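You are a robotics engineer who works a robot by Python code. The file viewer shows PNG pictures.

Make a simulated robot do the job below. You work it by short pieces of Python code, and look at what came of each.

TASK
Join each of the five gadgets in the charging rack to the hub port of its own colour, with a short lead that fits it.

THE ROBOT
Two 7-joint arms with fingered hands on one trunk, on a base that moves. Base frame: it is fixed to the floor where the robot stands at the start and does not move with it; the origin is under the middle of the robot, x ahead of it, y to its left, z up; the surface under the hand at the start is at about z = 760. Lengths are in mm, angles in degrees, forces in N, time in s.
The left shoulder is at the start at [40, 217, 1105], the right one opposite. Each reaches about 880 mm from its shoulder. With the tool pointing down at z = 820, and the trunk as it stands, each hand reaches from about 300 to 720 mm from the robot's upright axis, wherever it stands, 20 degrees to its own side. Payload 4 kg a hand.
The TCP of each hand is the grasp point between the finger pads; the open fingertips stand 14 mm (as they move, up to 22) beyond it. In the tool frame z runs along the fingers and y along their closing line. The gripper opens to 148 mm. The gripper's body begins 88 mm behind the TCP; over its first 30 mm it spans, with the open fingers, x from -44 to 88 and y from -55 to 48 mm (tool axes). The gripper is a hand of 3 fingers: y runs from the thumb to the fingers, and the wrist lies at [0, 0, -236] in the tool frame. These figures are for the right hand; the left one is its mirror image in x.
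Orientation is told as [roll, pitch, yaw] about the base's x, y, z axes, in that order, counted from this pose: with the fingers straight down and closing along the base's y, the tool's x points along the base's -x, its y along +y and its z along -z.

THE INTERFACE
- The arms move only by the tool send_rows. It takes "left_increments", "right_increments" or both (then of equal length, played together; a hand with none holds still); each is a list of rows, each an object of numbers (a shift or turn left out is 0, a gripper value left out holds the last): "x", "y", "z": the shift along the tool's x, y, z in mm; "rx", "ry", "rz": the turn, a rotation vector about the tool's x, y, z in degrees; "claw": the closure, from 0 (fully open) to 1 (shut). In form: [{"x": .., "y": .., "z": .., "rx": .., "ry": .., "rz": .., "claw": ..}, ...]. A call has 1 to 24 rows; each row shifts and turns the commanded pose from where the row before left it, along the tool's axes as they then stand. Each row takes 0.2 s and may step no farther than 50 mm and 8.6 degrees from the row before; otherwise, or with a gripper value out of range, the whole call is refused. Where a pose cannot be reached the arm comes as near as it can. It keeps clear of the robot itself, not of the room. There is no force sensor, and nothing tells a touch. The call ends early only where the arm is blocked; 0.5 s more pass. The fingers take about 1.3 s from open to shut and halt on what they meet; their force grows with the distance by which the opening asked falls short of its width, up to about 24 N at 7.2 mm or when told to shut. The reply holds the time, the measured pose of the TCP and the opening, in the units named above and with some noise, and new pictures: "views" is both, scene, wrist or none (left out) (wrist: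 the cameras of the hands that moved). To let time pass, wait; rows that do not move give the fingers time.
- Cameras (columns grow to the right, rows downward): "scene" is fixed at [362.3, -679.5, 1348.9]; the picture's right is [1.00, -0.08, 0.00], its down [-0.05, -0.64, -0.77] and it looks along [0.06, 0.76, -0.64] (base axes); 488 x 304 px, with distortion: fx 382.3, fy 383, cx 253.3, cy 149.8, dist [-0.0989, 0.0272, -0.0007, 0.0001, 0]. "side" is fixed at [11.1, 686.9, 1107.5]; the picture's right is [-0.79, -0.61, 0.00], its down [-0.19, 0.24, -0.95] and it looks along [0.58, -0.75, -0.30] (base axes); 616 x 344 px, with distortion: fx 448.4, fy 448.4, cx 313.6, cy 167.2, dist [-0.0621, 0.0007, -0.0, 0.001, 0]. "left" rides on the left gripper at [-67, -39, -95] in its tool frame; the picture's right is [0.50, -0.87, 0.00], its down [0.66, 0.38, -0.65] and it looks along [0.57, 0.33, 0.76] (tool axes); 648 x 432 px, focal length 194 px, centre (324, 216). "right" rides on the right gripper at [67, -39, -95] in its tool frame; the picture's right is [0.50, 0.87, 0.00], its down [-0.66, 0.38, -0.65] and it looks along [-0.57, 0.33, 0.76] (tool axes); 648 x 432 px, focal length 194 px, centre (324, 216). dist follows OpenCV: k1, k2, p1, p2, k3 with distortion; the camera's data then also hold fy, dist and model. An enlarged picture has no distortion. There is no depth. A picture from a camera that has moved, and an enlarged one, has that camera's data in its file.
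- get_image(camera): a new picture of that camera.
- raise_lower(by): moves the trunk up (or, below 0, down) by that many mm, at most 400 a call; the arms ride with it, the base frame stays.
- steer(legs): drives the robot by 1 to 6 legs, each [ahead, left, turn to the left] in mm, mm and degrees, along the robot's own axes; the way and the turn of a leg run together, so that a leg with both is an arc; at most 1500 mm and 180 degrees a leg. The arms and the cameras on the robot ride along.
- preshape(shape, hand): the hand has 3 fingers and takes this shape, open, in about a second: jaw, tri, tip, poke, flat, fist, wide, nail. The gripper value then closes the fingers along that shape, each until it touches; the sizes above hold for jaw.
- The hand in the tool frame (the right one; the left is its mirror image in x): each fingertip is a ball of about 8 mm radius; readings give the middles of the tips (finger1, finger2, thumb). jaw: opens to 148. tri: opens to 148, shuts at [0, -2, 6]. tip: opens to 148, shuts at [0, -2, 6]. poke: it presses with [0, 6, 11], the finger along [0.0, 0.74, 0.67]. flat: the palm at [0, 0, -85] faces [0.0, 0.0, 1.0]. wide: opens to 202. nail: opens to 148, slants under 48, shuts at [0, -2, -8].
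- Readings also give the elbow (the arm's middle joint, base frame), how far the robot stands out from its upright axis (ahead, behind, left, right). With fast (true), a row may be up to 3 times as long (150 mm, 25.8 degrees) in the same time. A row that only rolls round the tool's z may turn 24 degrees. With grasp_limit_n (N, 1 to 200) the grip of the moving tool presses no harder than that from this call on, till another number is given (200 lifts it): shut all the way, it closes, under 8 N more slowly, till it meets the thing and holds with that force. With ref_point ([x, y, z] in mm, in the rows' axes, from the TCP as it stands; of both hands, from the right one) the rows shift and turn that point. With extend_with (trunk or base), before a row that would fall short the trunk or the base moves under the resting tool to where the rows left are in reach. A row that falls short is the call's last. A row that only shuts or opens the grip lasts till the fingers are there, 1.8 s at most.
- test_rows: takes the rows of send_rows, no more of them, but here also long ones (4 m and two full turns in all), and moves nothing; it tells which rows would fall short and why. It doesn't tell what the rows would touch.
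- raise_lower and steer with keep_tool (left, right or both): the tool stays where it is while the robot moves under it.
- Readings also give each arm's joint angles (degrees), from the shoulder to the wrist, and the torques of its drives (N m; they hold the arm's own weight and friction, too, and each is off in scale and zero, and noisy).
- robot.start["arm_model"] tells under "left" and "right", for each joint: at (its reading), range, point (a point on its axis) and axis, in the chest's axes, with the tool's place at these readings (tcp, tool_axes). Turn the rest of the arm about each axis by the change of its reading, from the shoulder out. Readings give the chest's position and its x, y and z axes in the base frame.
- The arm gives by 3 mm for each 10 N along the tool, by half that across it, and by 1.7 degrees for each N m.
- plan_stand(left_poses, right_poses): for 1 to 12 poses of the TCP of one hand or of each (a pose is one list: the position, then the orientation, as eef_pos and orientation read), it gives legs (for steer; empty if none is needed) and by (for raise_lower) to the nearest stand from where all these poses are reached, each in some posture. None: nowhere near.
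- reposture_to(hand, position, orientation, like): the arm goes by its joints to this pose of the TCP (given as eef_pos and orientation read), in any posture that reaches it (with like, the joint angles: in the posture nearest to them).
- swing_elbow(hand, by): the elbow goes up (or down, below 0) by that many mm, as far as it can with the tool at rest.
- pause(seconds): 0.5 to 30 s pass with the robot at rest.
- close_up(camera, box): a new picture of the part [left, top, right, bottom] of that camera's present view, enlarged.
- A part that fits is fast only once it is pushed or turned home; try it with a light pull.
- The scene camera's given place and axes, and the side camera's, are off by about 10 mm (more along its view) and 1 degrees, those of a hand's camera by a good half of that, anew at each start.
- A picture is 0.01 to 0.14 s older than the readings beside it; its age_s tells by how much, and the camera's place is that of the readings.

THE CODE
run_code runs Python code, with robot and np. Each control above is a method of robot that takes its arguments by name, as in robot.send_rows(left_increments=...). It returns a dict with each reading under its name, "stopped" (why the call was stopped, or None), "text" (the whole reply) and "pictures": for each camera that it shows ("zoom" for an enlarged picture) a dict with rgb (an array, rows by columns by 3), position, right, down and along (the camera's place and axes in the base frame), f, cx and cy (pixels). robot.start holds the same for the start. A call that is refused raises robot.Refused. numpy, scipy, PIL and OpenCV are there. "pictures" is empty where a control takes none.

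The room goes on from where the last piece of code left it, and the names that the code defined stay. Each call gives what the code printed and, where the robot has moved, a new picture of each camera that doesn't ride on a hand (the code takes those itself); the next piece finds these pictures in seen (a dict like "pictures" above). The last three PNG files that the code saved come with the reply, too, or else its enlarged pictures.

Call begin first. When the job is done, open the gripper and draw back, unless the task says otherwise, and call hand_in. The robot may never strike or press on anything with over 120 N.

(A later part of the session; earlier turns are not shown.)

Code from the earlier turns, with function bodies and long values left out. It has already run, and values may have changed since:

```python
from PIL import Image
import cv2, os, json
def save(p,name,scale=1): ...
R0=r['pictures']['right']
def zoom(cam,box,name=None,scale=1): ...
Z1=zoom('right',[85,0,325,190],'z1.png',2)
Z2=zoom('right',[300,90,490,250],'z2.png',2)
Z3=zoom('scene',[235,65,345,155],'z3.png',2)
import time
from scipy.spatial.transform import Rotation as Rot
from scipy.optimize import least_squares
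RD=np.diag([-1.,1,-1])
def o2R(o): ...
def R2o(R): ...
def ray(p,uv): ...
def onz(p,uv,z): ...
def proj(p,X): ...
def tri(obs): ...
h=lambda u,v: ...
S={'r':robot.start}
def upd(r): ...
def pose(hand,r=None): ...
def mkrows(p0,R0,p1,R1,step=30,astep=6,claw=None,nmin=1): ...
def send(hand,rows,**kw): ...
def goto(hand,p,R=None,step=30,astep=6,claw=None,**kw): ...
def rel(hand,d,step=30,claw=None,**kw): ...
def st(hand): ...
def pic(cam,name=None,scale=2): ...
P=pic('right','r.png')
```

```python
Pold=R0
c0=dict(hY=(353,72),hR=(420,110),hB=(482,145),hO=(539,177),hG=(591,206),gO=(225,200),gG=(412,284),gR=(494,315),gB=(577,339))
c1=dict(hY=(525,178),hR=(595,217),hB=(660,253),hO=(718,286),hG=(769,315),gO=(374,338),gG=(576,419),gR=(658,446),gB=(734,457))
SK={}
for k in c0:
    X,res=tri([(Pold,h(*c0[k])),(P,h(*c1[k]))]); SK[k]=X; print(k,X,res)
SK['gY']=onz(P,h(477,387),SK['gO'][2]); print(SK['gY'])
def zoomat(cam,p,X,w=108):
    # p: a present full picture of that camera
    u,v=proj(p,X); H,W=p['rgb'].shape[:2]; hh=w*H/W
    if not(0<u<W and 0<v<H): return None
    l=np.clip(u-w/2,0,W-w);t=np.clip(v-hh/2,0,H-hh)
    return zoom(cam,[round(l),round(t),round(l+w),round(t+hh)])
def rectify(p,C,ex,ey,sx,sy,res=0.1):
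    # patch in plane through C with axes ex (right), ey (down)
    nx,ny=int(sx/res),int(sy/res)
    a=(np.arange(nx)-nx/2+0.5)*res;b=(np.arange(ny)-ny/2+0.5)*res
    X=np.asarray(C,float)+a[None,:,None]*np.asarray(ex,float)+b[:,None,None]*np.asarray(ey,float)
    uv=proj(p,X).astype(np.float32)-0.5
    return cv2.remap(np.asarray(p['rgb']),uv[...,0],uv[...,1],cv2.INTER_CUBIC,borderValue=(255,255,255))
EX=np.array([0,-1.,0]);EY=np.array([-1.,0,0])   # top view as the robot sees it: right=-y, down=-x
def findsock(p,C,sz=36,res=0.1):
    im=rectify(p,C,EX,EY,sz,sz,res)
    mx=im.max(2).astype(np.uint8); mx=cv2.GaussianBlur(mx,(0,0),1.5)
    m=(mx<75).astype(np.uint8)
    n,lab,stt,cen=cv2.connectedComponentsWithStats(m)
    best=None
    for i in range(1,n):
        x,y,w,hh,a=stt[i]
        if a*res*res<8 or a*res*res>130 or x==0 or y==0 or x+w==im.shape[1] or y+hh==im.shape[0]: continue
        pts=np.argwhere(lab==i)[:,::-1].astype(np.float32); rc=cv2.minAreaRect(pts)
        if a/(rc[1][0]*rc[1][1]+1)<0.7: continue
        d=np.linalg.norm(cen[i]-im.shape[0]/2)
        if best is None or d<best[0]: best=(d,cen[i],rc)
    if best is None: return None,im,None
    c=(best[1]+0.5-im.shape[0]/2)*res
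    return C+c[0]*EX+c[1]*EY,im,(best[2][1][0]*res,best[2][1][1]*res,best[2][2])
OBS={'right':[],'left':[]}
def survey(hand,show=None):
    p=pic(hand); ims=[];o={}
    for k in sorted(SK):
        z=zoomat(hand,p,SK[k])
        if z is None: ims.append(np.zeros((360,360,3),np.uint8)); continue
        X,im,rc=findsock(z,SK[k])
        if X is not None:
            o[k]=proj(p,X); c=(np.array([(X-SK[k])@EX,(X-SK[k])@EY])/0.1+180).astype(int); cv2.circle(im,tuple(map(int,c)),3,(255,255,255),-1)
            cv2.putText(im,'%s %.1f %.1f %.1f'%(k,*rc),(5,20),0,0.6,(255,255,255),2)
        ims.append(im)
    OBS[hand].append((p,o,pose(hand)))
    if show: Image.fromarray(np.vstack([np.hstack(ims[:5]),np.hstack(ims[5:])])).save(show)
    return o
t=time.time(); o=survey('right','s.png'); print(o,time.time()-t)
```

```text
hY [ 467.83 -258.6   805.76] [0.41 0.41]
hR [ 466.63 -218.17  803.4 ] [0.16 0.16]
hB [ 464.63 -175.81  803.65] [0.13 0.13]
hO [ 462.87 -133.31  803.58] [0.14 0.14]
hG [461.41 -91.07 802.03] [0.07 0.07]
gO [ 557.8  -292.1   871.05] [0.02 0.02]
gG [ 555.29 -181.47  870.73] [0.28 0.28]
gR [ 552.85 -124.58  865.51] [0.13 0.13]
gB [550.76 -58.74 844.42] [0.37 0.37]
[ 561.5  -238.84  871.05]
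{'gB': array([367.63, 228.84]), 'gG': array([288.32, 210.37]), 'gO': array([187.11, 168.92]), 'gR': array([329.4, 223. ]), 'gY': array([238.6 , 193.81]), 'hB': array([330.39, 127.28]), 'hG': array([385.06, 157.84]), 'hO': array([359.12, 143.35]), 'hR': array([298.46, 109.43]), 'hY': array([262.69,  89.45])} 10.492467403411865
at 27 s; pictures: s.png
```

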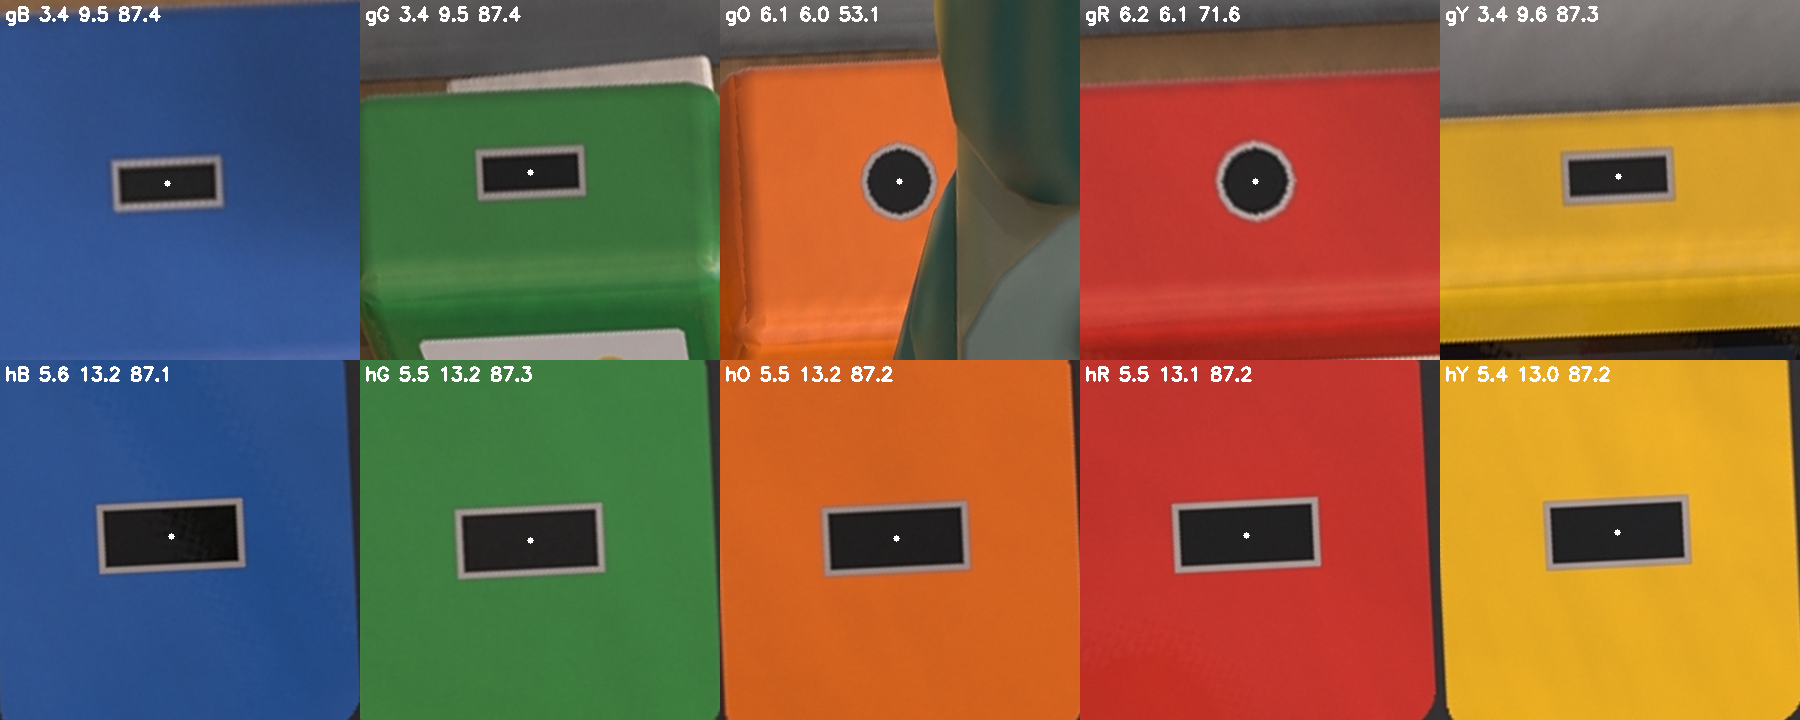

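```python
views=[([470,-180,950],[0,-15,0]),([500,-120,960],[0,0,-45]),([480,-100,970],[-15,0,-80]),([470,-240,960],[15,0,20]),([430,-200,960],[0,-25,-30]),([500,-180,1000],[0,12,-30]),([500,-170,940],[0,0,-30])]
for p,o in views:
    r=goto('right',p,o); print(p,o,'->',r['right_eef_pos'],r['right_orientation'],r['right_joint angles'],r['chest position'])
    if r['stopped']: break
    ob=survey('right'); print(sorted(ob))
```

```text
[470, -180, 950] [0, -15, 0] -> [467.7, -179.0, 951.1] [0.3, -14.8, -0.2] [99.7, 43.5, -87.0, 121.9, -129.7, 111.1, 132.4] [4.9, 0.8, 1104.0]
['gB', 'gG', 'gR', 'gY', 'hB', 'hG', 'hO', 'hR', 'hY']
[500, -120, 960] [0, 0, -45] -> [500.5, -118.5, 960.3] [-0.1, -0.3, -45.2] [96.7, 28.7, -82.6, 97.5, -126.4, 124.1, 161.6] [5.5, 1.9, 1104.6]
['gB', 'gG', 'gO', 'gR', 'gY', 'hB', 'hG', 'hO', 'hR', 'hY']
[480, -100, 970] [-15, 0, -80] -> [478.9, -100.8, 969.4] [-15.2, -0.1, -79.8] [92.1, 20.6, -74.3, 84.4, -140.9, 153.1, 174.2] [5.0, 2.4, 1099.7]
['gB', 'gG', 'gO', 'gR', 'gY', 'hB', 'hG', 'hO', 'hR', 'hY']
[470, -240, 960] [15, 0, 20] -> [470.1, -241.1, 958.8] [15.0, -0.4, 19.8] [88.2, 51.1, -70.9, 100.8, -117.8, 123.2, 80.1] [4.8, 1.2, 1101.1]
['gB', 'gG', 'gO', 'gR', 'gY', 'hB', 'hG', 'hO', 'hR', 'hY']
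[430, -200, 960] [0, -25, -30] -> [431.7, -201.2, 961.8] [-0.1, -25.2, -30.0] [97.5, 39.9, -81.0, 134.1, -153.0, 141.4, 155.4] [4.6, -0.0, 1097.5]
['gB', 'gG', 'gO', 'gR', 'gY', 'hB', 'hG', 'hO', 'hR', 'hY']
[500, -180, 1000] [0, 12, -30] -> [498.6, -178.6, 999.1] [-0.1, 12.3, -30.0] [97.0, 34.2, -76.3, 86.0, -126.3, 139.9, 123.3] [5.0, -0.1, 1097.5]
['gB', 'gG', 'gO', 'gR', 'gY', 'hB', 'hG', 'hO', 'hR', 'hY']
[500, -170, 940] [0, 0, -30] -> [500.5, -170.5, 941.0] [0.0, 0.3, -30.0] [90.2, 34.9, -75.1, 99.5, -135.7, 132.3, 136.6] [5.1, -0.0, 1097.6]
['gB', 'gG', 'gO', 'gR', 'gY', 'hB', 'hG', 'hO', 'hR', 'hY']
at 43 s; pictures: scene, side, 127_zoom.png, 128_zoom.png, 129_zoom.png
```

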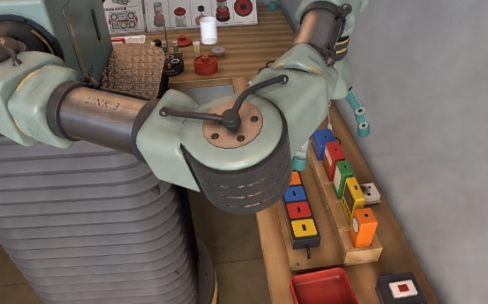

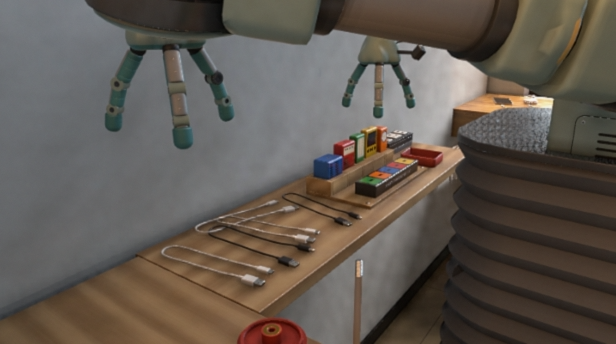

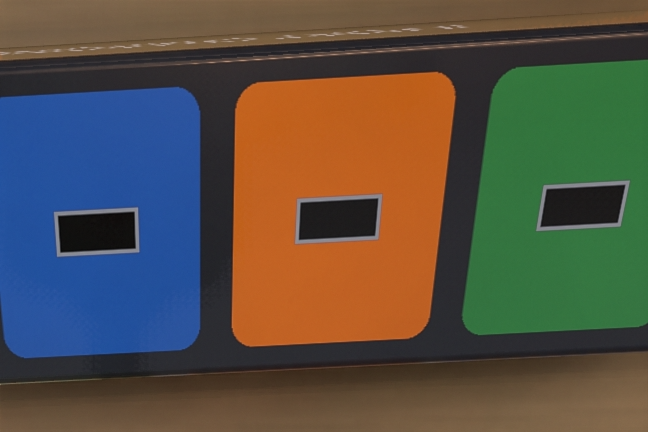

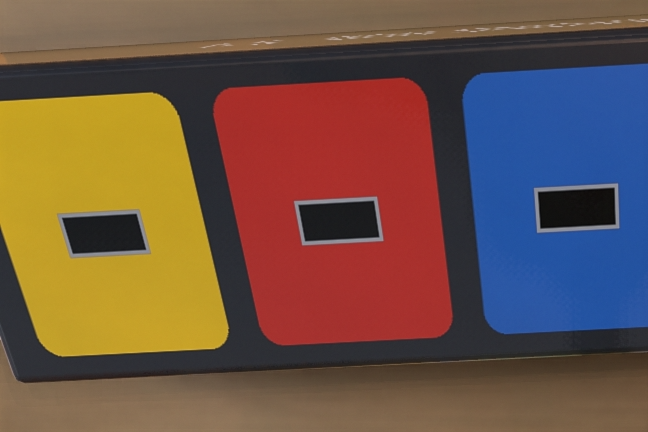

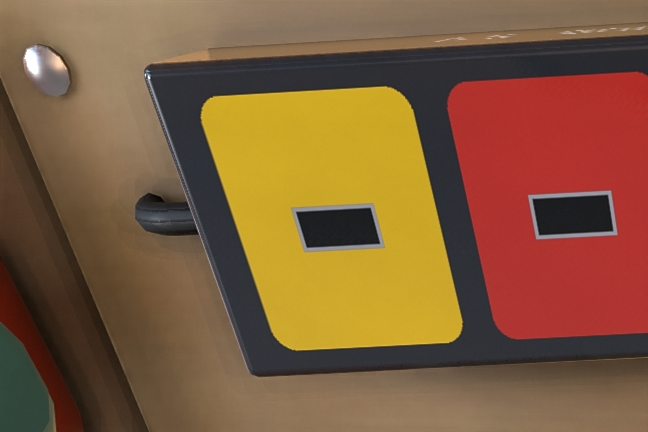

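```python
def camR(p): return np.stack([p['right'],p['down'],p['along']],1).astype(float)
def corr(p,c):
    R=camR(p); U,_,Vt=np.linalg.svd(R); R=U@Vt
    q=dict(p); R2=R@Rot.from_rotvec(c[3:6],degrees=True).as_matrix()
    q['position']=np.array(p['position'])+R@c[:3]; q['right'],q['down'],q['along']=R2.T
    if len(c)>6: q['f']=p['f']*(1+c[6]/100)
    return q
keys=sorted(SK)
def BA(hands,sp=0.3,sr=0.08,usef=False):
    V=[(hd,p,o) for hd in hands for p,o,_ in OBS[hd]]
    nh=len(hands)
    def unpack(x): return x[:7*nh].reshape(nh,7),x[7*nh:7*nh+30].reshape(10,3),x[7*nh+30:].reshape(-1,6)
    def f(x):
        C,X,D=unpack(x);res=[]
        for (hd,p,o),d in zip(V,D):
            q=corr(corr(p,C[hands.index(hd)]),d)
            for k,uv in o.items(): res+=list((proj(q,X[keys.index(k)])-uv)/0.08)
            res+=list(d[:3]/sp)+list(d[3:]/sr)
        res+=list(C[:,6]/(1 if usef else 1e-3))
        return np.array(res)
    x0=np.r_[np.zeros(7*nh),np.array([SK[k] for k in keys]).ravel(),np.zeros(6*len(V))]
    s=least_squares(f,x0,loss='soft_l1',x_scale='jac')
    C,X,D=unpack(s.x); print('rms',np.sqrt(np.mean(s.fun**2)),'max',np.abs(s.fun).max())
    return C,X,D
for uf in (False,True):
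    C,X,D=BA(['right'],usef=uf); print(C);print(dict(zip(keys,X)));print(D)
# mount in tool frame
for p,o,(tp,tR) in OBS['right']: print(tR.T@(p['position']-tp),(tR.T@camR(p)).T.ravel())
```

```text
rms 0.6442918475607181 max 5.912065028098644
[[-1.45 -2.73  9.41 -0.03 -0.04 -0.07  0.  ]]
{'gB': array([554.05, -58.72, 838.2 ]), 'gG': array([ 559.81, -180.96,  864.17]), 'gO': array([ 565.21, -294.08,  860.12]), 'gR': array([ 557.12, -124.36,  858.19]), 'gY': array([ 562.53, -238.53,  868.17]), 'hB': array([ 469.48, -175.19,  795.91]), 'hG': array([465.45, -91.19, 795.98]), 'hO': array([ 467.46, -133.19,  795.96]), 'hR': array([ 471.49, -217.19,  795.9 ]), 'hY': array([ 473.51, -259.17,  795.88])}
[[-0.14  0.36 -1.77 -0.04 -0.15 -0.01]
 [ 0.38 -0.39  0.68  0.02  0.03  0.01]
 [ 0.   -0.02  0.89  0.01  0.02 -0.11]
 [-0.1  -0.51  0.64  0.06  0.01 -0.07]
 [-0.22  0.   -0.09 -0.01 -0.03  0.  ]
 [ 0.21  0.35 -0.09 -0.04  0.01  0.04]
 [ 0.48  0.06 -0.34  0.01  0.08  0.02]
 [-0.58  0.01 -0.16  0.01 -0.02  0.07]]
rms 0.6438128117842329 max 5.915852912662929
[[-1.45 -2.75  9.32 -0.03 -0.04 -0.07  0.04]]
{'gB': array([554.05, -58.74, 838.19]), 'gG': array([ 559.79, -180.97,  864.17]), 'gO': array([ 565.2 , -294.09,  860.11]), 'gR': array([ 557.11, -124.37,  858.19]), 'gY': array([ 562.51, -238.53,  868.17]), 'hB': array([ 469.47, -175.2 ,  795.91]), 'hG': array([465.44, -91.2 , 795.97]), 'hO': array([ 467.46, -133.2 ,  795.96]), 'hR': array([ 471.48, -217.19,  795.9 ]), 'hY': array([ 473.5 , -259.17,  795.88])}
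[[-0.14  0.36 -1.77 -0.04 -0.15 -0.01]
 [ 0.38 -0.39  0.69  0.02  0.03  0.01]
 [ 0.   -0.02  0.89  0.    0.02 -0.11]
 [-0.11 -0.5   0.64  0.06  0.01 -0.07]
 [-0.22  0.   -0.08 -0.01 -0.03  0.  ]
 [ 0.22  0.34 -0.09 -0.04  0.01  0.04]
 [ 0.48  0.06 -0.35  0.01  0.08  0.02]
 [-0.58  0.01 -0.16  0.   -0.02  0.07]]
[ 67.37 -38.81 -94.97] [ 0.5   0.86 -0.   -0.65  0.38 -0.65 -0.57  0.33  0.76]
[ 67.07 -39.6  -97.36] [ 0.5   0.87 -0.   -0.65  0.38 -0.65 -0.57  0.33  0.76]
[ 66.67 -40.71 -96.48] [ 0.5   0.87 -0.   -0.66  0.38 -0.65 -0.57  0.33  0.76]
[ 66.12 -37.95 -97.58] [ 0.5   0.87 -0.   -0.66  0.38 -0.65 -0.56  0.33  0.76]
[ 67.84 -39.99 -96.83] [ 0.5   0.87  0.   -0.65  0.38 -0.65 -0.57  0.33  0.76]
[ 68.54 -39.77 -96.17] [ 0.5   0.87 -0.   -0.66  0.38 -0.65 -0.57  0.33  0.76]
[ 66.18 -40.28 -95.63] [ 0.5   0.87 -0.   -0.66  0.38 -0.65 -0.57  0.33  0.76]
[ 67.61 -38.17 -96.05] [ 0.5   0.87  0.   -0.65  0.38 -0.65 -0.57  0.33  0.76]
at 43 s; pictures: none, as the robot has not moved
```

```python
C,X,D=BA(['right']); CAL={'right':C[0][:6],'left':np.zeros(6)}
for k,x in zip(keys,X): SK[k]=x
for i in range(4):
    r=upd(robot.pause(seconds=0.5)); p=pic('right'); tp,tR=pose('right')
    print(r['time_s'],r['right_eef_pos'],r['right_orientation'],p['position'],tR.T@(p['position']-tp))
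send('right',[{'claw':0.85}]); 
for i in range(3):
    r=upd(robot.pause(seconds=0.5)); p=pic('right'); tp,tR=pose('right')
    print(r['time_s'],r['right_eef_pos'],r['right_orientation'],p['position'],tR.T@(p['position']-tp),r['right_fingertips'])
z=zoom('right',[260,160,390,260]); q=corr(z,CAL['right']); im=np.ascontiguousarray(z['rgb'])
im=cv2.resize(im,None,fx=2,fy=2,interpolation=cv2.INTER_CUBIC)
for t in r['right_fingertips']:
    Xw=tp+tR@np.array(t)
    for qq,col in((q,(255,255,0)),(z,(255,0,0))):
        uv=proj(qq,Xw)*2; rad=8*qq['f']/np.linalg.norm(Xw-qq['position'])*2
        cv2.circle(im,(int(uv[0]),int(uv[1])),int(rad),col,1)
Image.fromarray(im).save('a.png')
```

```text
rms 0.6442918475607181 max 5.912065028098644
43.6 [500.4, -170.5, 941.1] [-0.1, 0.4, -30.0] [ 423.3 -170.1 1037.6] [ 67.64 -38.37 -95.96]
44.1 [500.4, -170.5, 941.2] [-0.1, 0.4, -30.0] [ 423.3 -170.1 1037.6] [ 67.64 -38.37 -95.86]
44.6 [500.4, -170.6, 941.2] [-0.1, 0.4, -30.0] [ 423.3 -170.1 1037.6] [ 67.69 -38.28 -95.86]
45.1 [500.4, -170.5, 941.2] [-0.1, 0.4, -30.0] [ 423.3 -170.1 1037.6] [ 67.64 -38.37 -95.86]
48.7 [500.4, -170.5, 941.2] [-0.1, 0.4, -30.0] [ 423.3 -170.1 1037.6] [ 67.64 -38.37 -95.86] [[17.1, 9.2, 6.5], [-16.3, 9.6, 6.1], [-0.4, -19.3, 6.1]]
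49.2 [500.4, -170.5, 941.2] [-0.1, 0.4, -30.0] [ 423.3 -170.1 1037.6] [ 67.64 -38.37 -95.86] [[17.1, 9.2, 6.5], [-16.3, 9.6, 6.1], [-0.4, -19.3, 6.1]]
49.7 [500.4, -170.5, 941.2] [-0.1, 0.4, -30.0] [ 423.3 -170.1 1037.6] [ 67.64 -38.37 -95.86] [[17.1, 9.2, 6.5], [-16.3, 9.6, 6.1], [-0.4, -19.3, 6.1]]
at 50 s; pictures: scene, side, a.png
```

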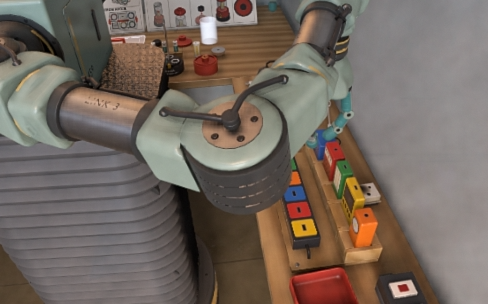

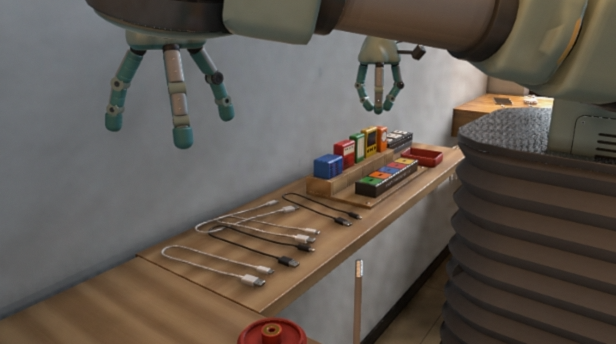

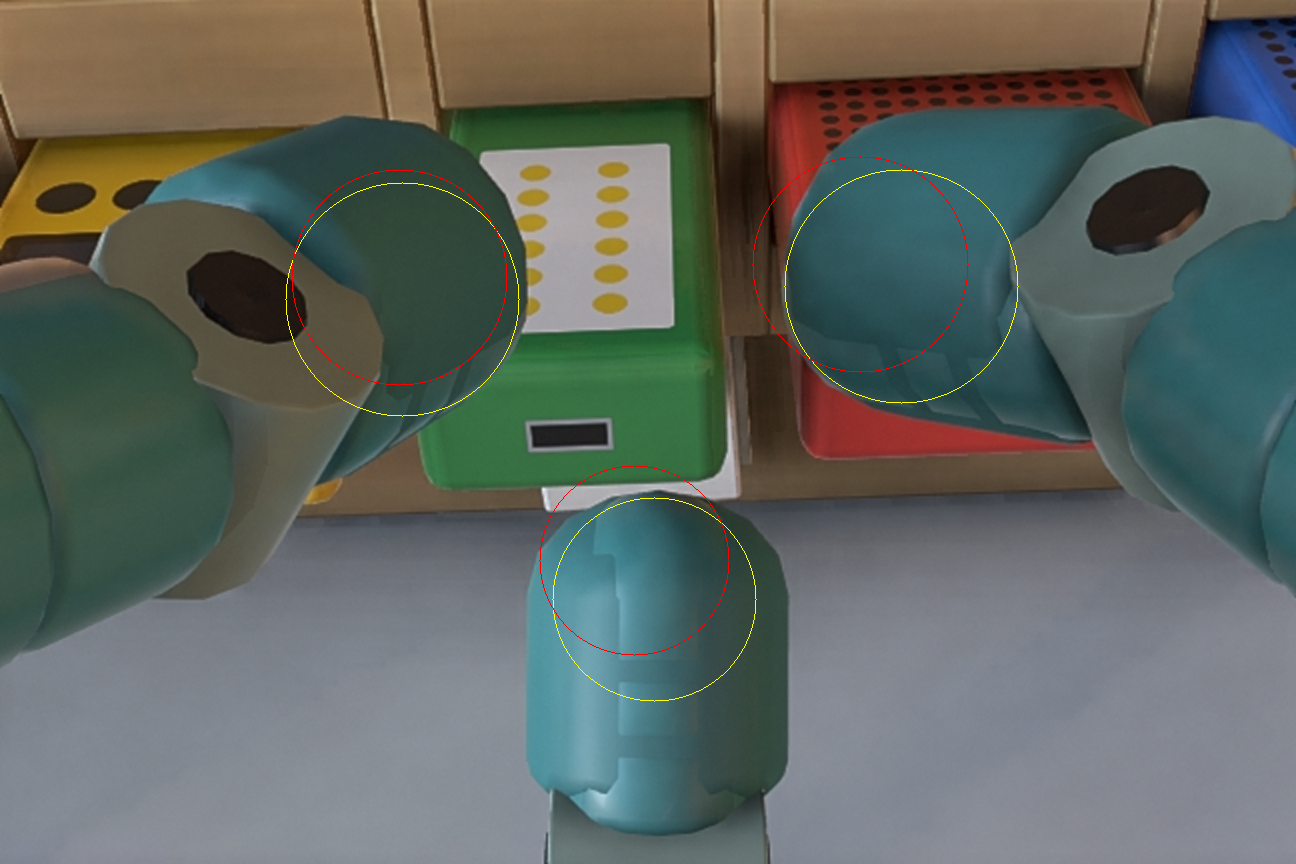

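```python
goto('right',[430,-430,1020],[0,0,0]); st('right')
views=[([480,100,1000],[0,0,0]),([470,-130,970],[0,0,0]),([470,-130,960],[-20,0,-30]),([470,-120,970],[-15,0,30]),([450,-120,960],[-10,-20,-70]),([480,-140,980],[0,10,-60]),([450,-100,950],[-15,-15,-120])]
for i,(p,o) in enumerate(views):
    p0,R0=pose('left'); t=robot.test_rows(left_increments=mkrows(p0,R0,np.array(p,float),o2R(o),200,30))
    r=goto('left',p,o); print(p,o,'->',r['left_eef_pos'],r['left_orientation'],r['left_joint angles'],r['chest position'],t['text'][:100])
    if r['stopped']: break
    if i>0: ob=survey('left','s.png'); print(sorted(ob))
```

```text
right t 52.3 pos [429.2, -430.0, 1019.3] ori [0.3, -0.3, 0.3] w 21.4 tips [[17.1, 9.2, 6.5], [-16.3, 9.6, 6.1], [-0.4, -19.3, 6.1]] 
   q [113.7, 68.7, -91.5, 99.2, -131.0, 138.8, 69.1] tau [11.13, -3.86, 6.48, -0.91, -0.15, 0.06, -0.01] elb [188.3, -545.3, 1161.9]
[480, 100, 1000] [0, 0, 0] -> [478.5, 99.6, 1003.5] [0.0, 0.1, 0.0] [98.4, 26.1, -76.7, 98.6, -129.1, 133.5, -64.5] [4.4, -2.2, 1105.5] every row is in reach
left fingertips at the last pose, as now bent (base frame): [[550.0, 141.0, 99
[470, -130, 970] [0, 0, 0] -> [468.9, -129.5, 968.6] [0.3, 0.0, 0.0] [95.9, -7.9, -78.1, 73.1, -133.8, 128.3, -54.1] [3.6, -3.9, 1104.4] every row is in reach
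left fingertips at the last pose, as now bent (base frame): [[542.0, -89.0, 96
['gB', 'gR', 'hB', 'hG', 'hO', 'hR', 'hY']
[470, -130, 960] [-20, 0, -30] -> [472.5, -129.6, 957.5] [-20.1, -0.4, -29.8] [86.3, -0.1, -68.8, 76.5, -124.1, 116.3, -81.5] [4.1, -2.0, 1105.3] every row is in reach
left fingertips at the last pose, as now bent (base frame): [[551.0, -134.0, 9
['gB', 'gG', 'gR', 'hB', 'hG', 'hR', 'hY']
[470, -120, 970] [-15, 0, 30] -> [470.3, -121.8, 971.5] [-14.7, 0.0, 29.9] [86.6, 0.2, -67.3, 91.8, -143.9, 123.9, -15.2] [4.1, -2.2, 1105.6] every row is in reach
left fingertips at the last pose, as now bent (base frame): [[512.0, -52.0, 95
['gB', 'gG', 'gO', 'gR', 'gY', 'hB', 'hO', 'hR', 'hY']
[450, -120, 960] [-10, -20, -70] -> [449.0, -118.8, 959.5] [-10.0, -20.1, -70.2] [88.8, 7.5, -73.6, 93.5, -117.4, 101.4, -107.3] [5.4, -2.5, 1101.9] every row is in reach
left fingertips at the last pose, as now bent (base frame): [[510.0, -172.0, 9
['gB', 'gG', 'gO', 'gR', 'gY', 'hB', 'hG', 'hO', 'hR', 'hY']
[480, -140, 980] [0, 10, -60] -> [480.3, -139.8, 981.1] [-0.1, 10.0, -59.9] [107.3, -18.4, -97.0, 49.6, -112.7, 126.0, -127.0] [5.4, -3.0, 1102.0] every row is in reach
left fingertips at the last pose, as now bent (base frame): [[550.0, -179.0, 9
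['gB', 'gG', 'gR', 'hB', 'hG', 'hO', 'hR']
[450, -100, 950] [-15, -15, -120] -> [454.2, -105.4, 951.2] [-14.8, -11.7, -113.5] [103.9, -3.5, -99.4, 67.0, -89.0, 107.3, -171.5] [4.6, -2.0, 1105.1] left hand would fall short: row 3 (row 3: joint 7 at its end (1 is at the shoulder); short by 7.0 mm
['gB', 'gG', 'gO', 'gR', 'hB', 'hG', 'hO', 'hR', 'hY']
at 71 s; pictures: scene, side, s.png
```

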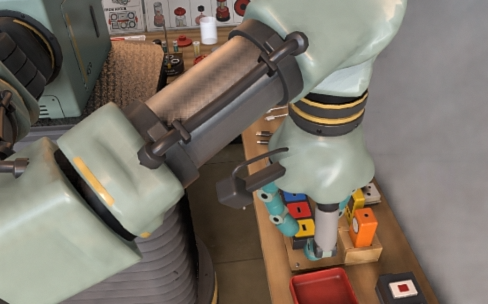

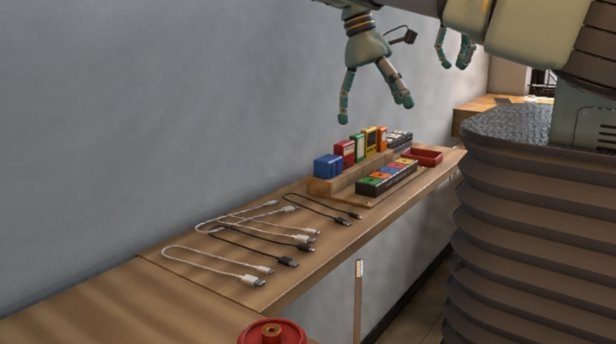

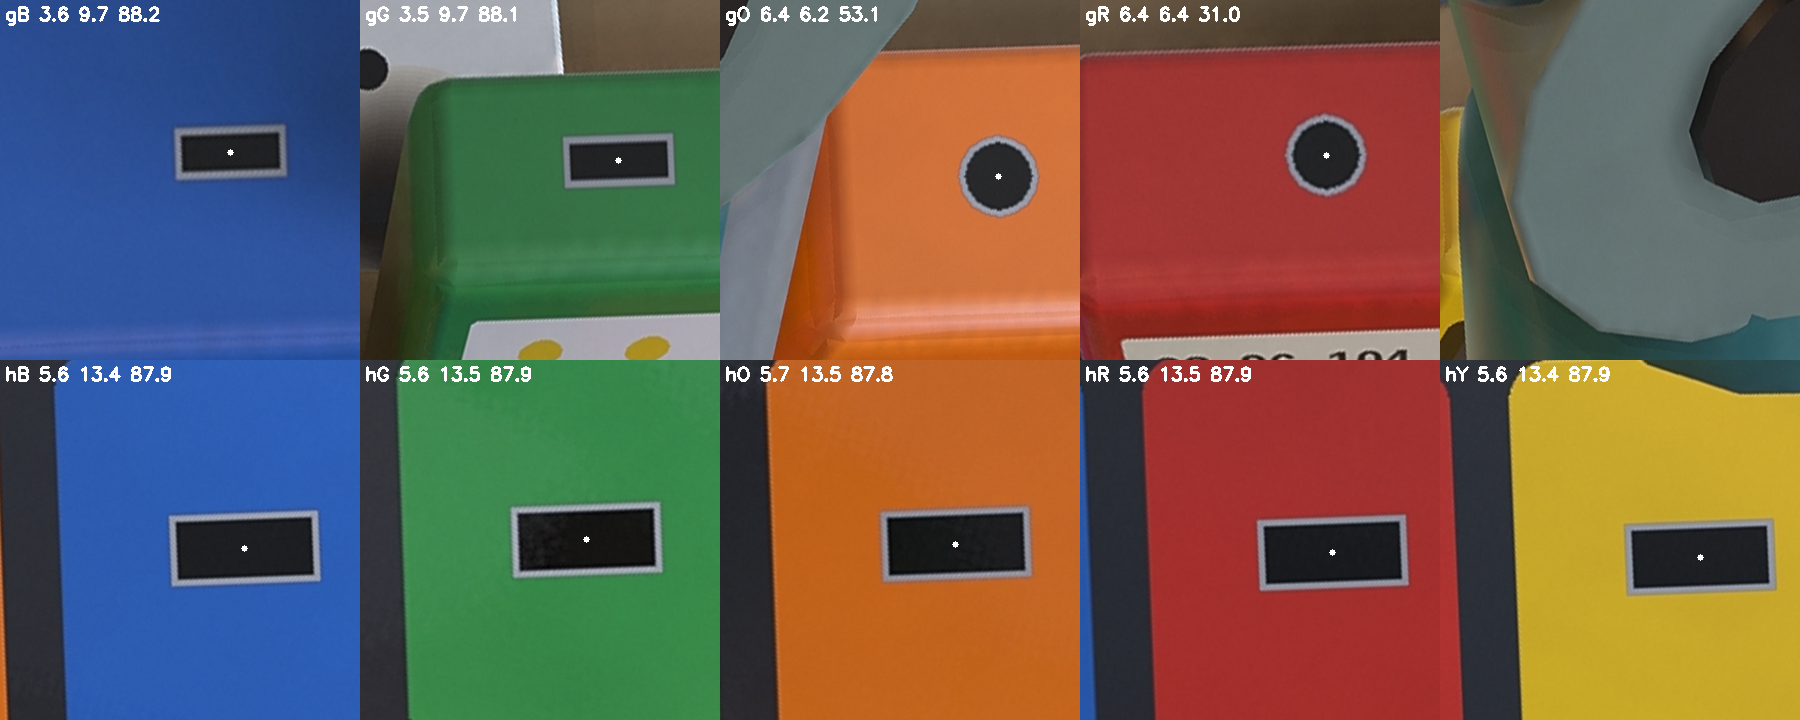

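```python
C,X,D=BA(['right','left'],sp=0.5); print(C); print(D)
CAL={'right':C[0][:6],'left':C[1][:6],'scene':np.zeros(6),'side':np.zeros(6)}
for k,x in zip(keys,X): SK[k]=x; print(k,x)
def cpic(cam,name=None,scale=2):
    p=pic(cam,name,scale); return corr(p,CAL[cam])
def czoom(cam,box,name=None,scale=2):
    return corr(zoom(cam,box,name,scale),CAL[cam])
def czat(cam,X,w=108,name=None,scale=2,p=None):
    p=p or cpic(cam); z=zoomat(cam,p,X,w)
    if z is None: print('not in view',cam); return None
    if name: save(z,name,scale)
    return corr(z,CAL[cam])
goto('left',[470,0,1000],[0,0,-60]); goto('left',[470,170,960],[0,0,-60]); st('left')
LA=cpic('left','l.png')
```

```text
rms 2.3322268909151167 max 31.892204040667238
[[-0.94 -2.07  8.64 -0.02 -0.09 -0.12  0.  ]
 [ 6.46  0.64  5.4  -0.17 -0.4  -0.83  0.  ]]
[[-0.25  0.51 -1.73 -0.02 -0.13  0.  ]
 [ 0.37 -0.34  0.83  0.    0.02 -0.01]
 [ 0.24 -0.11  0.89  0.01  0.02 -0.11]
 [-0.13 -1.1   0.26  0.01  0.01 -0.06]
 [-0.37  0.12 -0.04  0.   -0.01  0.02]
 [ 0.09  0.58 -0.08 -0.03  0.01  0.02]
 [ 0.83  0.01 -0.53  0.01  0.04  0.03]
 [-0.58 -0.02 -0.14  0.01 -0.01  0.08]
 [-0.1  -0.48  0.88  0.01 -0.02  0.05]
 [-0.03  1.39 -0.7  -0.09 -0.1   0.02]
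 [ 0.3   0.07  0.35 -0.    0.01 -0.03]
 [-0.08  0.54 -0.94  0.05  0.02 -0.06]
 [ 0.12 -0.31 -0.41  0.08  0.01 -0.01]
 [-0.18 -0.37  0.99 -0.07  0.05  0.03]]
gB [554.28 -58.14 838.54]
gG [ 560.14 -180.62  864.66]
gO [ 565.58 -294.09  860.71]
gR [ 557.41 -123.88  858.64]
gY [ 562.88 -238.36  868.73]
hB [ 469.53 -174.97  796.25]
hG [465.47 -90.72 796.24]
hO [ 467.5  -132.83  796.25]
hR [ 471.54 -217.04  796.31]
hY [ 473.57 -259.15  796.31]
left t 75.3 pos [469.8, 168.7, 960.0] ori [0.2, 0.0, -60.1] w 147.9 tips [[-71.2, 40.7, 6.4], [71.3, 40.2, 6.5], [0.4, -81.2, 6.3]] 
   q [114.8, 36.7, -107.9, 107.1, -102.3, 98.3, -114.0] tau [14.19, -1.01, 6.74, -1.85, 0.13, 0.31, -0.07] elb [326.1, 411.4, 1227.1]
at 75 s; pictures: scene, side, l.png
```

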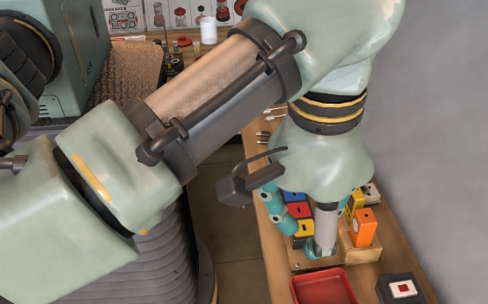

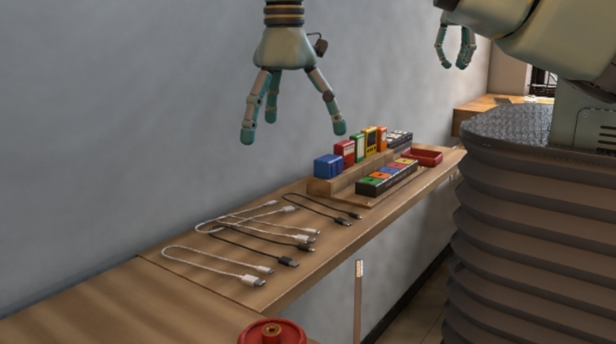

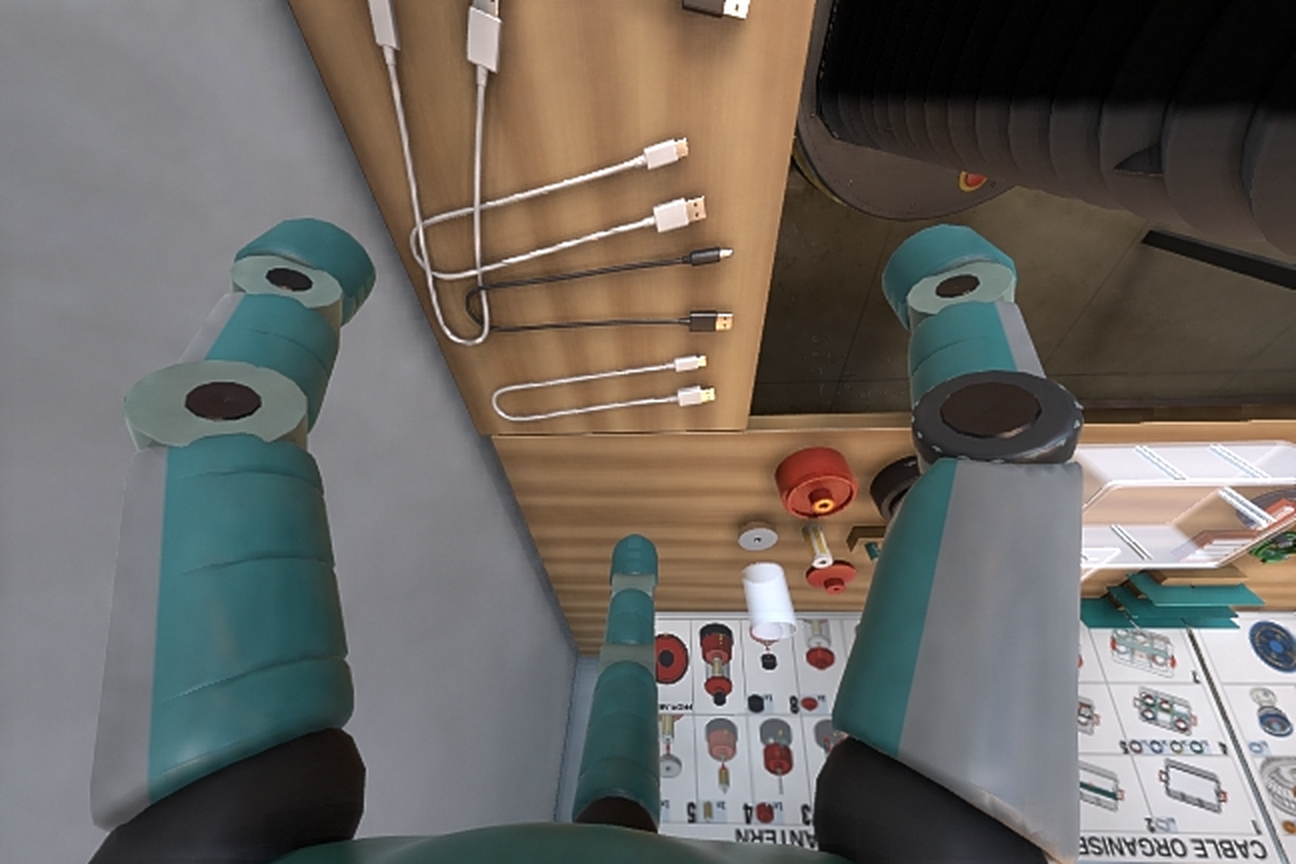

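```python
C,X,D=BA(['right','left'],sp=0.5,usef=True); print(C)
i=0
for hi,hd in enumerate(['right','left']):
    for p,o,_ in OBS[hd]:
        q=corr(corr(p,C[hi]),D[i]); i+=1
        print(hd,p['f'],{k:round(float(np.linalg.norm(proj(q,X[keys.index(k)])-uv)),2) for k,uv in o.items()})
```

```text
rms 2.315289543181248 max 31.535001644878236
[[-0.91 -2.09  8.64 -0.02 -0.1  -0.12  0.  ]
 [ 6.43  0.69  5.33 -0.15 -0.39 -0.83  0.08]]
right 194.2 {'gB': 0.01, 'gG': 0.01, 'gO': 0.02, 'gR': 0.01, 'gY': 0.01, 'hB': 0.0, 'hG': 0.01, 'hO': 0.0, 'hR': 0.02, 'hY': 0.01}
right 194.2 {'gB': 0.0, 'gG': 0.01, 'gR': 0.01, 'gY': 0.01, 'hB': 0.04, 'hG': 0.02, 'hO': 0.02, 'hR': 0.02, 'hY': 0.03}
right 194.2 {'gB': 0.03, 'gG': 0.03, 'gO': 0.0, 'gR': 0.01, 'gY': 0.02, 'hB': 0.02, 'hG': 0.01, 'hO': 0.01, 'hR': 0.01, 'hY': 0.01}
right 194.2 {'gB': 0.03, 'gG': 0.0, 'gO': 0.01, 'gR': 0.01, 'gY': 0.01, 'hB': 0.01, 'hG': 0.01, 'hO': 0.01, 'hR': 0.01, 'hY': 0.02}
right 194.2 {'gB': 0.01, 'gG': 0.03, 'gO': 0.01, 'gR': 0.01, 'gY': 0.02, 'hB': 0.01, 'hG': 0.02, 'hO': 0.01, 'hR': 0.03, 'hY': 0.01}
right 194.2 {'gB': 0.01, 'gG': 0.01, 'gO': 0.0, 'gR': 0.0, 'gY': 0.01, 'hB': 0.02, 'hG': 0.02, 'hO': 0.01, 'hR': 0.02, 'hY': 0.01}
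right 194.2 {'gB': 0.0, 'gG': 0.01, 'gO': 0.01, 'gR': 0.02, 'gY': 0.0, 'hB': 0.01, 'hG': 0.01, 'hO': 0.01, 'hR': 0.02, 'hY': 0.01}
right 194.2 {'gB': 0.01, 'gG': 0.01, 'gO': 0.01, 'gR': 0.01, 'gY': 0.01, 'hB': 0.03, 'hG': 0.02, 'hO': 0.01, 'hR': 0.01, 'hY': 0.02}
left 194.2 {'gB': 0.02, 'gR': 0.01, 'hB': 0.02, 'hG': 0.23, 'hO': 0.02, 'hR': 0.05, 'hY': 0.01}
left 194.2 {'gB': 0.03, 'gG': 0.03, 'gR': 0.01, 'hB': 2.19, 'hG': 0.04, 'hR': 0.02, 'hY': 0.03}
left 194.2 {'gB': 0.02, 'gG': 0.03, 'gO': 0.01, 'gR': 0.01, 'gY': 0.01, 'hB': 0.01, 'hO': 0.01, 'hR': 0.0, 'hY': 0.01}
left 194.2 {'gB': 0.01, 'gG': 0.02, 'gO': 0.01, 'gR': 0.02, 'gY': 0.02, 'hB': 0.03, 'hG': 0.01, 'hO': 0.0, 'hR': 0.02, 'hY': 0.04}
left 194.2 {'gB': 0.03, 'gG': 0.07, 'gR': 0.03, 'hB': 0.04, 'hG': 0.08, 'hO': 0.06, 'hR': 2.52}
left 194.2 {'gB': 0.03, 'gG': 0.03, 'gO': 0.02, 'gR': 0.01, 'hB': 0.03, 'hG': 0.01, 'hO': 0.03, 'hR': 0.02, 'hY': 0.04}
at 75 s; pictures: none, as the robot has not moved
```

```python
del OBS['left'][0][1]['hG'],OBS['left'][1][1]['hB'],OBS['left'][4][1]['hR']
C,X,D=BA(['right','left'],sp=0.5); print(C)
CAL['right']=C[0][:6];CAL['left']=C[1][:6]
for k,x in zip(keys,X): SK[k]=x; print(k,x)
def topview(p,cx,cy,z,sx,sy,res=0.25,grid=20):
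    # right=-y, down=-x ; sx: extent along y, sy: extent along x
    im=np.ascontiguousarray(rectify(p,[cx,cy,z],EX,EY,sx,sy,res))
    if grid:
        for y in np.arange(np.ceil((cy-sx/2)/grid)*grid,cy+sx/2,grid):
            u=int(round((cy-y)/res+im.shape[1]/2)); cv2.putText(im,'%d'%y,(u+2,12),0,0.4,(0,255,255),1)
            for x in np.arange(np.ceil((cx-sy/2)/grid)*grid,cx+sy/2,grid):
                v=int(round((cx-x)/res+im.shape[0]/2)); cv2.drawMarker(im,(u,v),(0,255,255),0,5,1)
        for x in np.arange(np.ceil((cx-sy/2)/grid)*grid,cx+sy/2,grid):
            v=int(round((cx-x)/res+im.shape[0]/2)); cv2.putText(im,'%d'%x,(2,v-2),0,0.4,(0,255,255),1)
    return im
LAz=czoom('left',[160,0,420,225])
Z2c=corr(Z2,CAL['right'])
a=topview(LAz,510,180,762,380,300,0.4);b=topview(Z2c,510,180,762,380,300,0.4)
Image.fromarray(np.hstack([a,b])).save('a.png')
# table height by texture correlation
g=lambda im:cv2.cvtColor(im,cv2.COLOR_RGB2GRAY).astype(float)
for z in range(752,772,2):
    a=g(rectify(LAz,[510,300,z],EX,EY,60,150,0.4));b=g(rectify(Z2c,[510,300,z],EX,EY,60,150,0.4))
    a-=cv2.GaussianBlur(a,(0,0),10);b-=cv2.GaussianBlur(b,(0,0),10)
    print(z,round((a*b).sum()/np.sqrt((a*a).sum()*(b*b).sum()),2),end='; ')
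```

```text
rms 0.4759820639184103 max 3.4686672740641322
[[-0.9  -2.06  8.58 -0.02 -0.11 -0.12  0.  ]
 [ 6.49  0.67  5.38 -0.17 -0.41 -0.81 -0.  ]]
gB [554.32 -58.15 838.57]
gG [ 560.14 -180.64  864.71]
gO [ 565.57 -294.14  860.76]
gR [ 557.43 -123.89  858.67]
gY [ 562.88 -238.4   868.77]
hB [ 469.53 -174.95  796.28]
hG [465.49 -90.72 796.25]
hO [ 467.51 -132.83  796.29]
hR [ 471.54 -217.08  796.3 ]
hY [ 473.56 -259.18  796.34]
752 -0.24; 754 -0.33; 756 -0.41; 758 -0.48; 760 -0.49; 762 -0.43; 764 -0.29; 766 -0.08; 768 0.17; 770 0.45;
at 75 s; pictures: a.png
```

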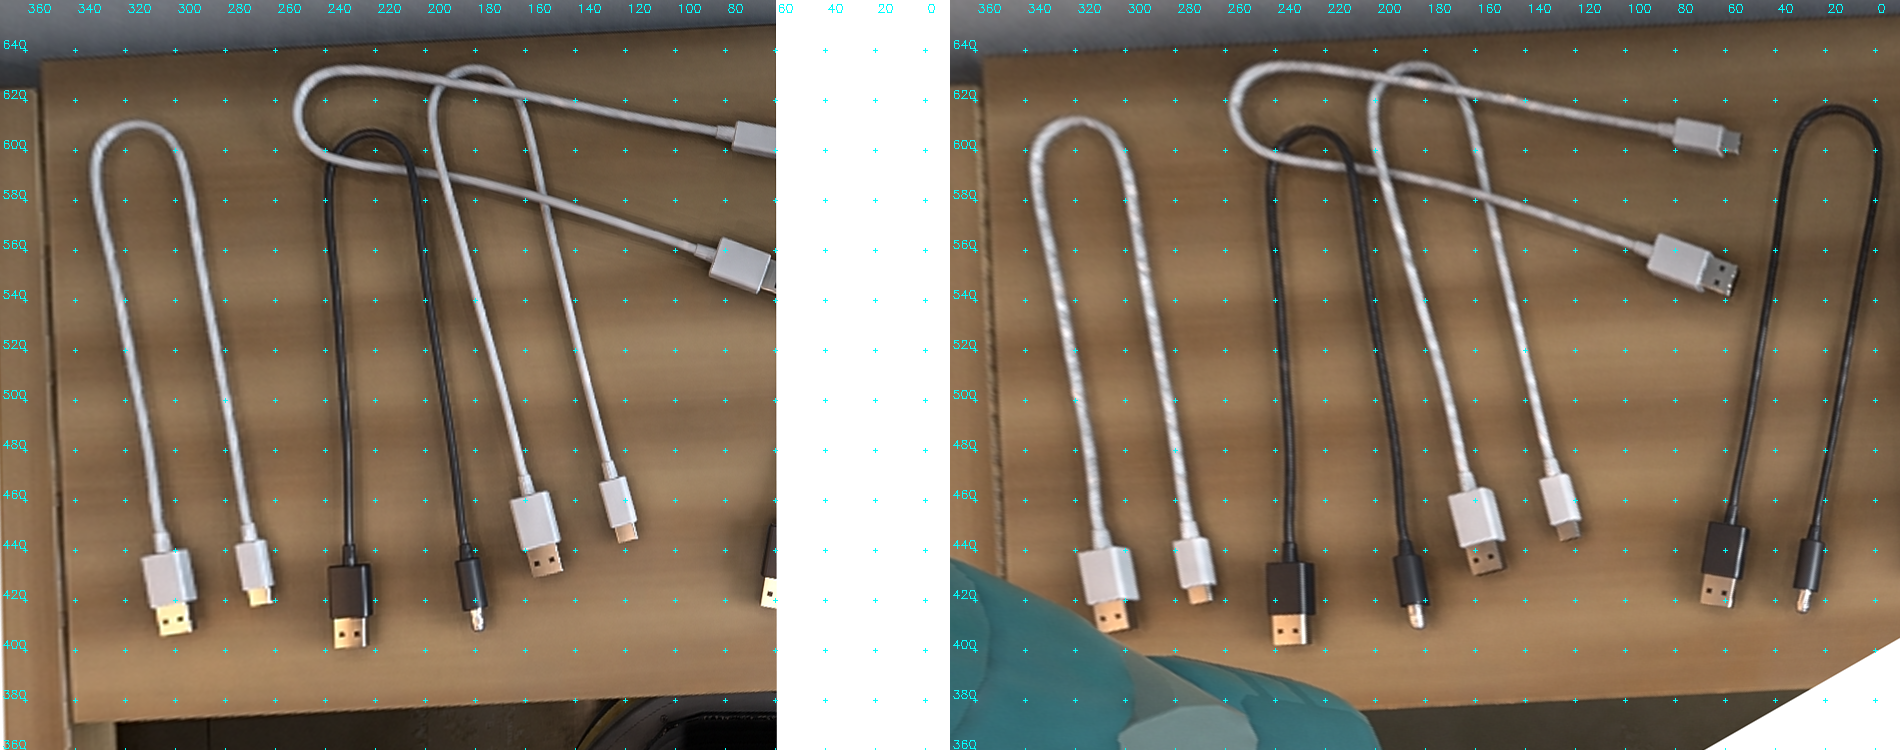

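```python
goto('left',[470,300,900],[0,0,0]); st('left')
LB=cpic('left'); LBz=czat('left',[440,240,765],216,p=LB)
goto('left',[440,170,880],[0,0,-60]); st('left')
LC=cpic('left'); LCz=czat('left',[440,240,765],216,p=LC)
for A,B in ((LAz,LBz),(LBz,LCz),(LAz,LCz)):
  for z in range(756,782,2):
    a=g(rectify(A,[490,220,z],EX,EY,60,50,0.4));b=g(rectify(B,[490,220,z],EX,EY,60,50,0.4))
    a-=cv2.GaussianBlur(a,(0,0),10);b-=cv2.GaussianBlur(b,(0,0),10)
    print(z,round((a*b).sum()/np.sqrt((a*a).sum()*(b*b).sum()),2),end='; ')
  print()
Image.fromarray(np.hstack([topview(q,450,240,770,180,130,0.2,10) for q in (LBz,LCz)])).save('a.png')
```

```text
left t 78.0 pos [470.5, 300.8, 899.5] ori [-0.1, 0.1, -0.1] w 147.9 tips [[-71.2, 40.7, 6.4], [71.3, 40.2, 6.5], [0.4, -81.2, 6.3]] 
   q [108.8, 54.1, -110.7, 107.0, -110.9, 98.1, -69.8] tau [12.39, -2.63, 7.01, -0.91, 0.1, 0.26, -0.12] elb [266.2, 494.0, 1173.3]
left t 80.5 pos [439.5, 169.5, 880.2] ori [-0.2, 0.3, -60.1] w 147.9 tips [[-71.2, 40.7, 6.4], [71.3, 40.2, 6.5], [0.4, -81.2, 6.3]] 
   q [106.4, 38.6, -109.8, 115.8, -109.2, 90.9, -103.0] tau [12.7, 0.78, 7.09, -1.22, 0.29, 0.13, -0.13] elb [332.6, 422.7, 1180.7]
756 0.02; 758 0.12; 760 0.06; 762 0.21; 764 0.01; 766 -0.08; 768 0.01; 770 -0.02; 772 -0.05; 774 -0.05; 776 -0.04; 778 -0.03; 780 -0.03; 
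756 -0.0; 758 0.02; 760 0.04; 762 0.16; 764 0.07; 766 0.2; 768 -0.08; 770 -0.01; 772 -0.03; 774 -0.05; 776 -0.04; 778 -0.04; 780 -0.03; 
756 0.19; 758 0.27; 760 0.32; 762 0.32; 764 0.27; 766 0.19; 768 0.12; 770 0.16; 772 0.37; 774 0.67; 776 0.84; 778 0.73; 780 0.43;
at 80 s; pictures: scene, side, a.png
```

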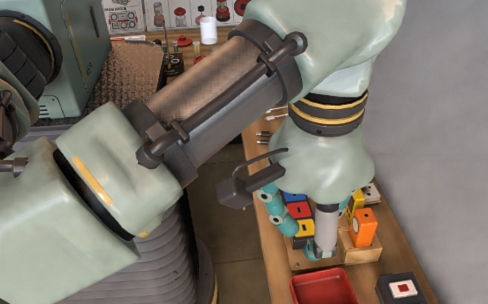

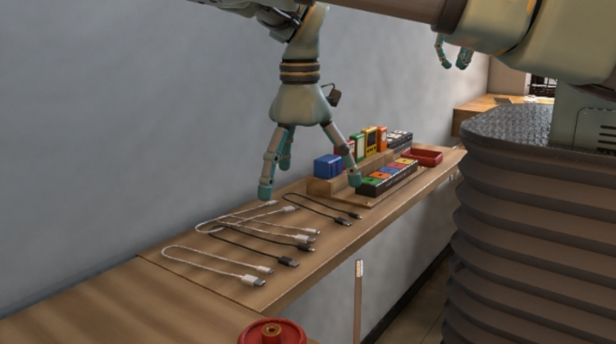

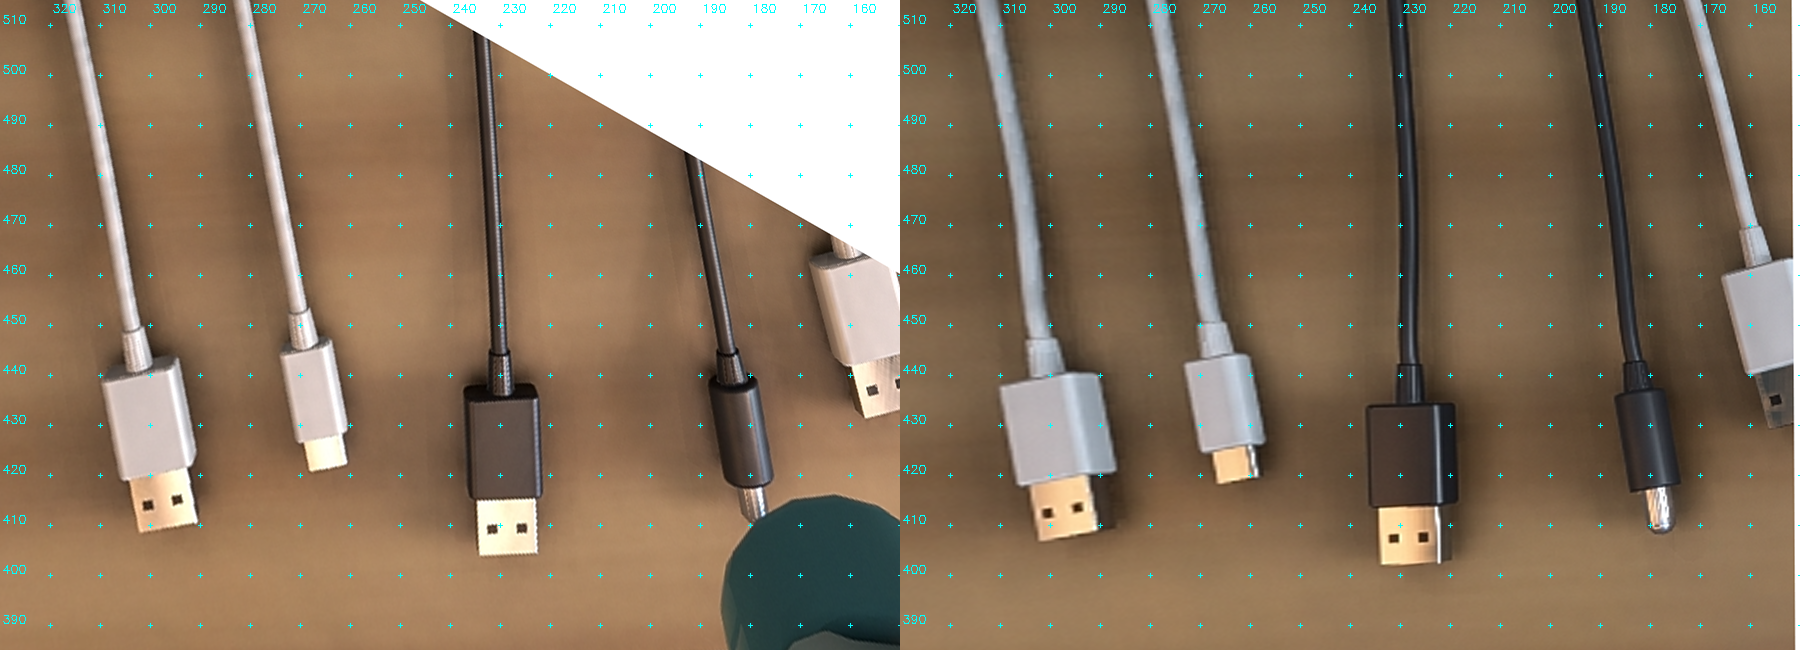

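```python
goto('left',[500,270,880],[0,0,6])
upd(robot.preshape(shape='tip',hand='left')); send('left',[{'claw':0.88}])
goto('left',[530,279,815],[0,0,6]); st('left')
p=cpic('left'); z=czat('left',[530,279,765],140,'b.png',p=p)
Image.fromarray(topview(z,520,280,764,100,100,0.125,10)).save('a.png')
```

```text
left t 88.3 pos [530.9, 277.4, 816.2] ori [-0.1, 0.3, 6.2] w 17.9 tips [[-14.3, 7.9, 5.8], [13.8, 8.2, 6.0], [0.3, -17.2, 6.3]] 
   q [95.4, 44.6, -108.4, 92.0, -112.9, 89.7, -64.0] tau [14.07, 1.15, 7.4, -0.4, 0.03, 0.09, -0.01] elb [320.6, 452.5, 1122.1]
at 88 s; pictures: scene, side, b.png, a.png
```

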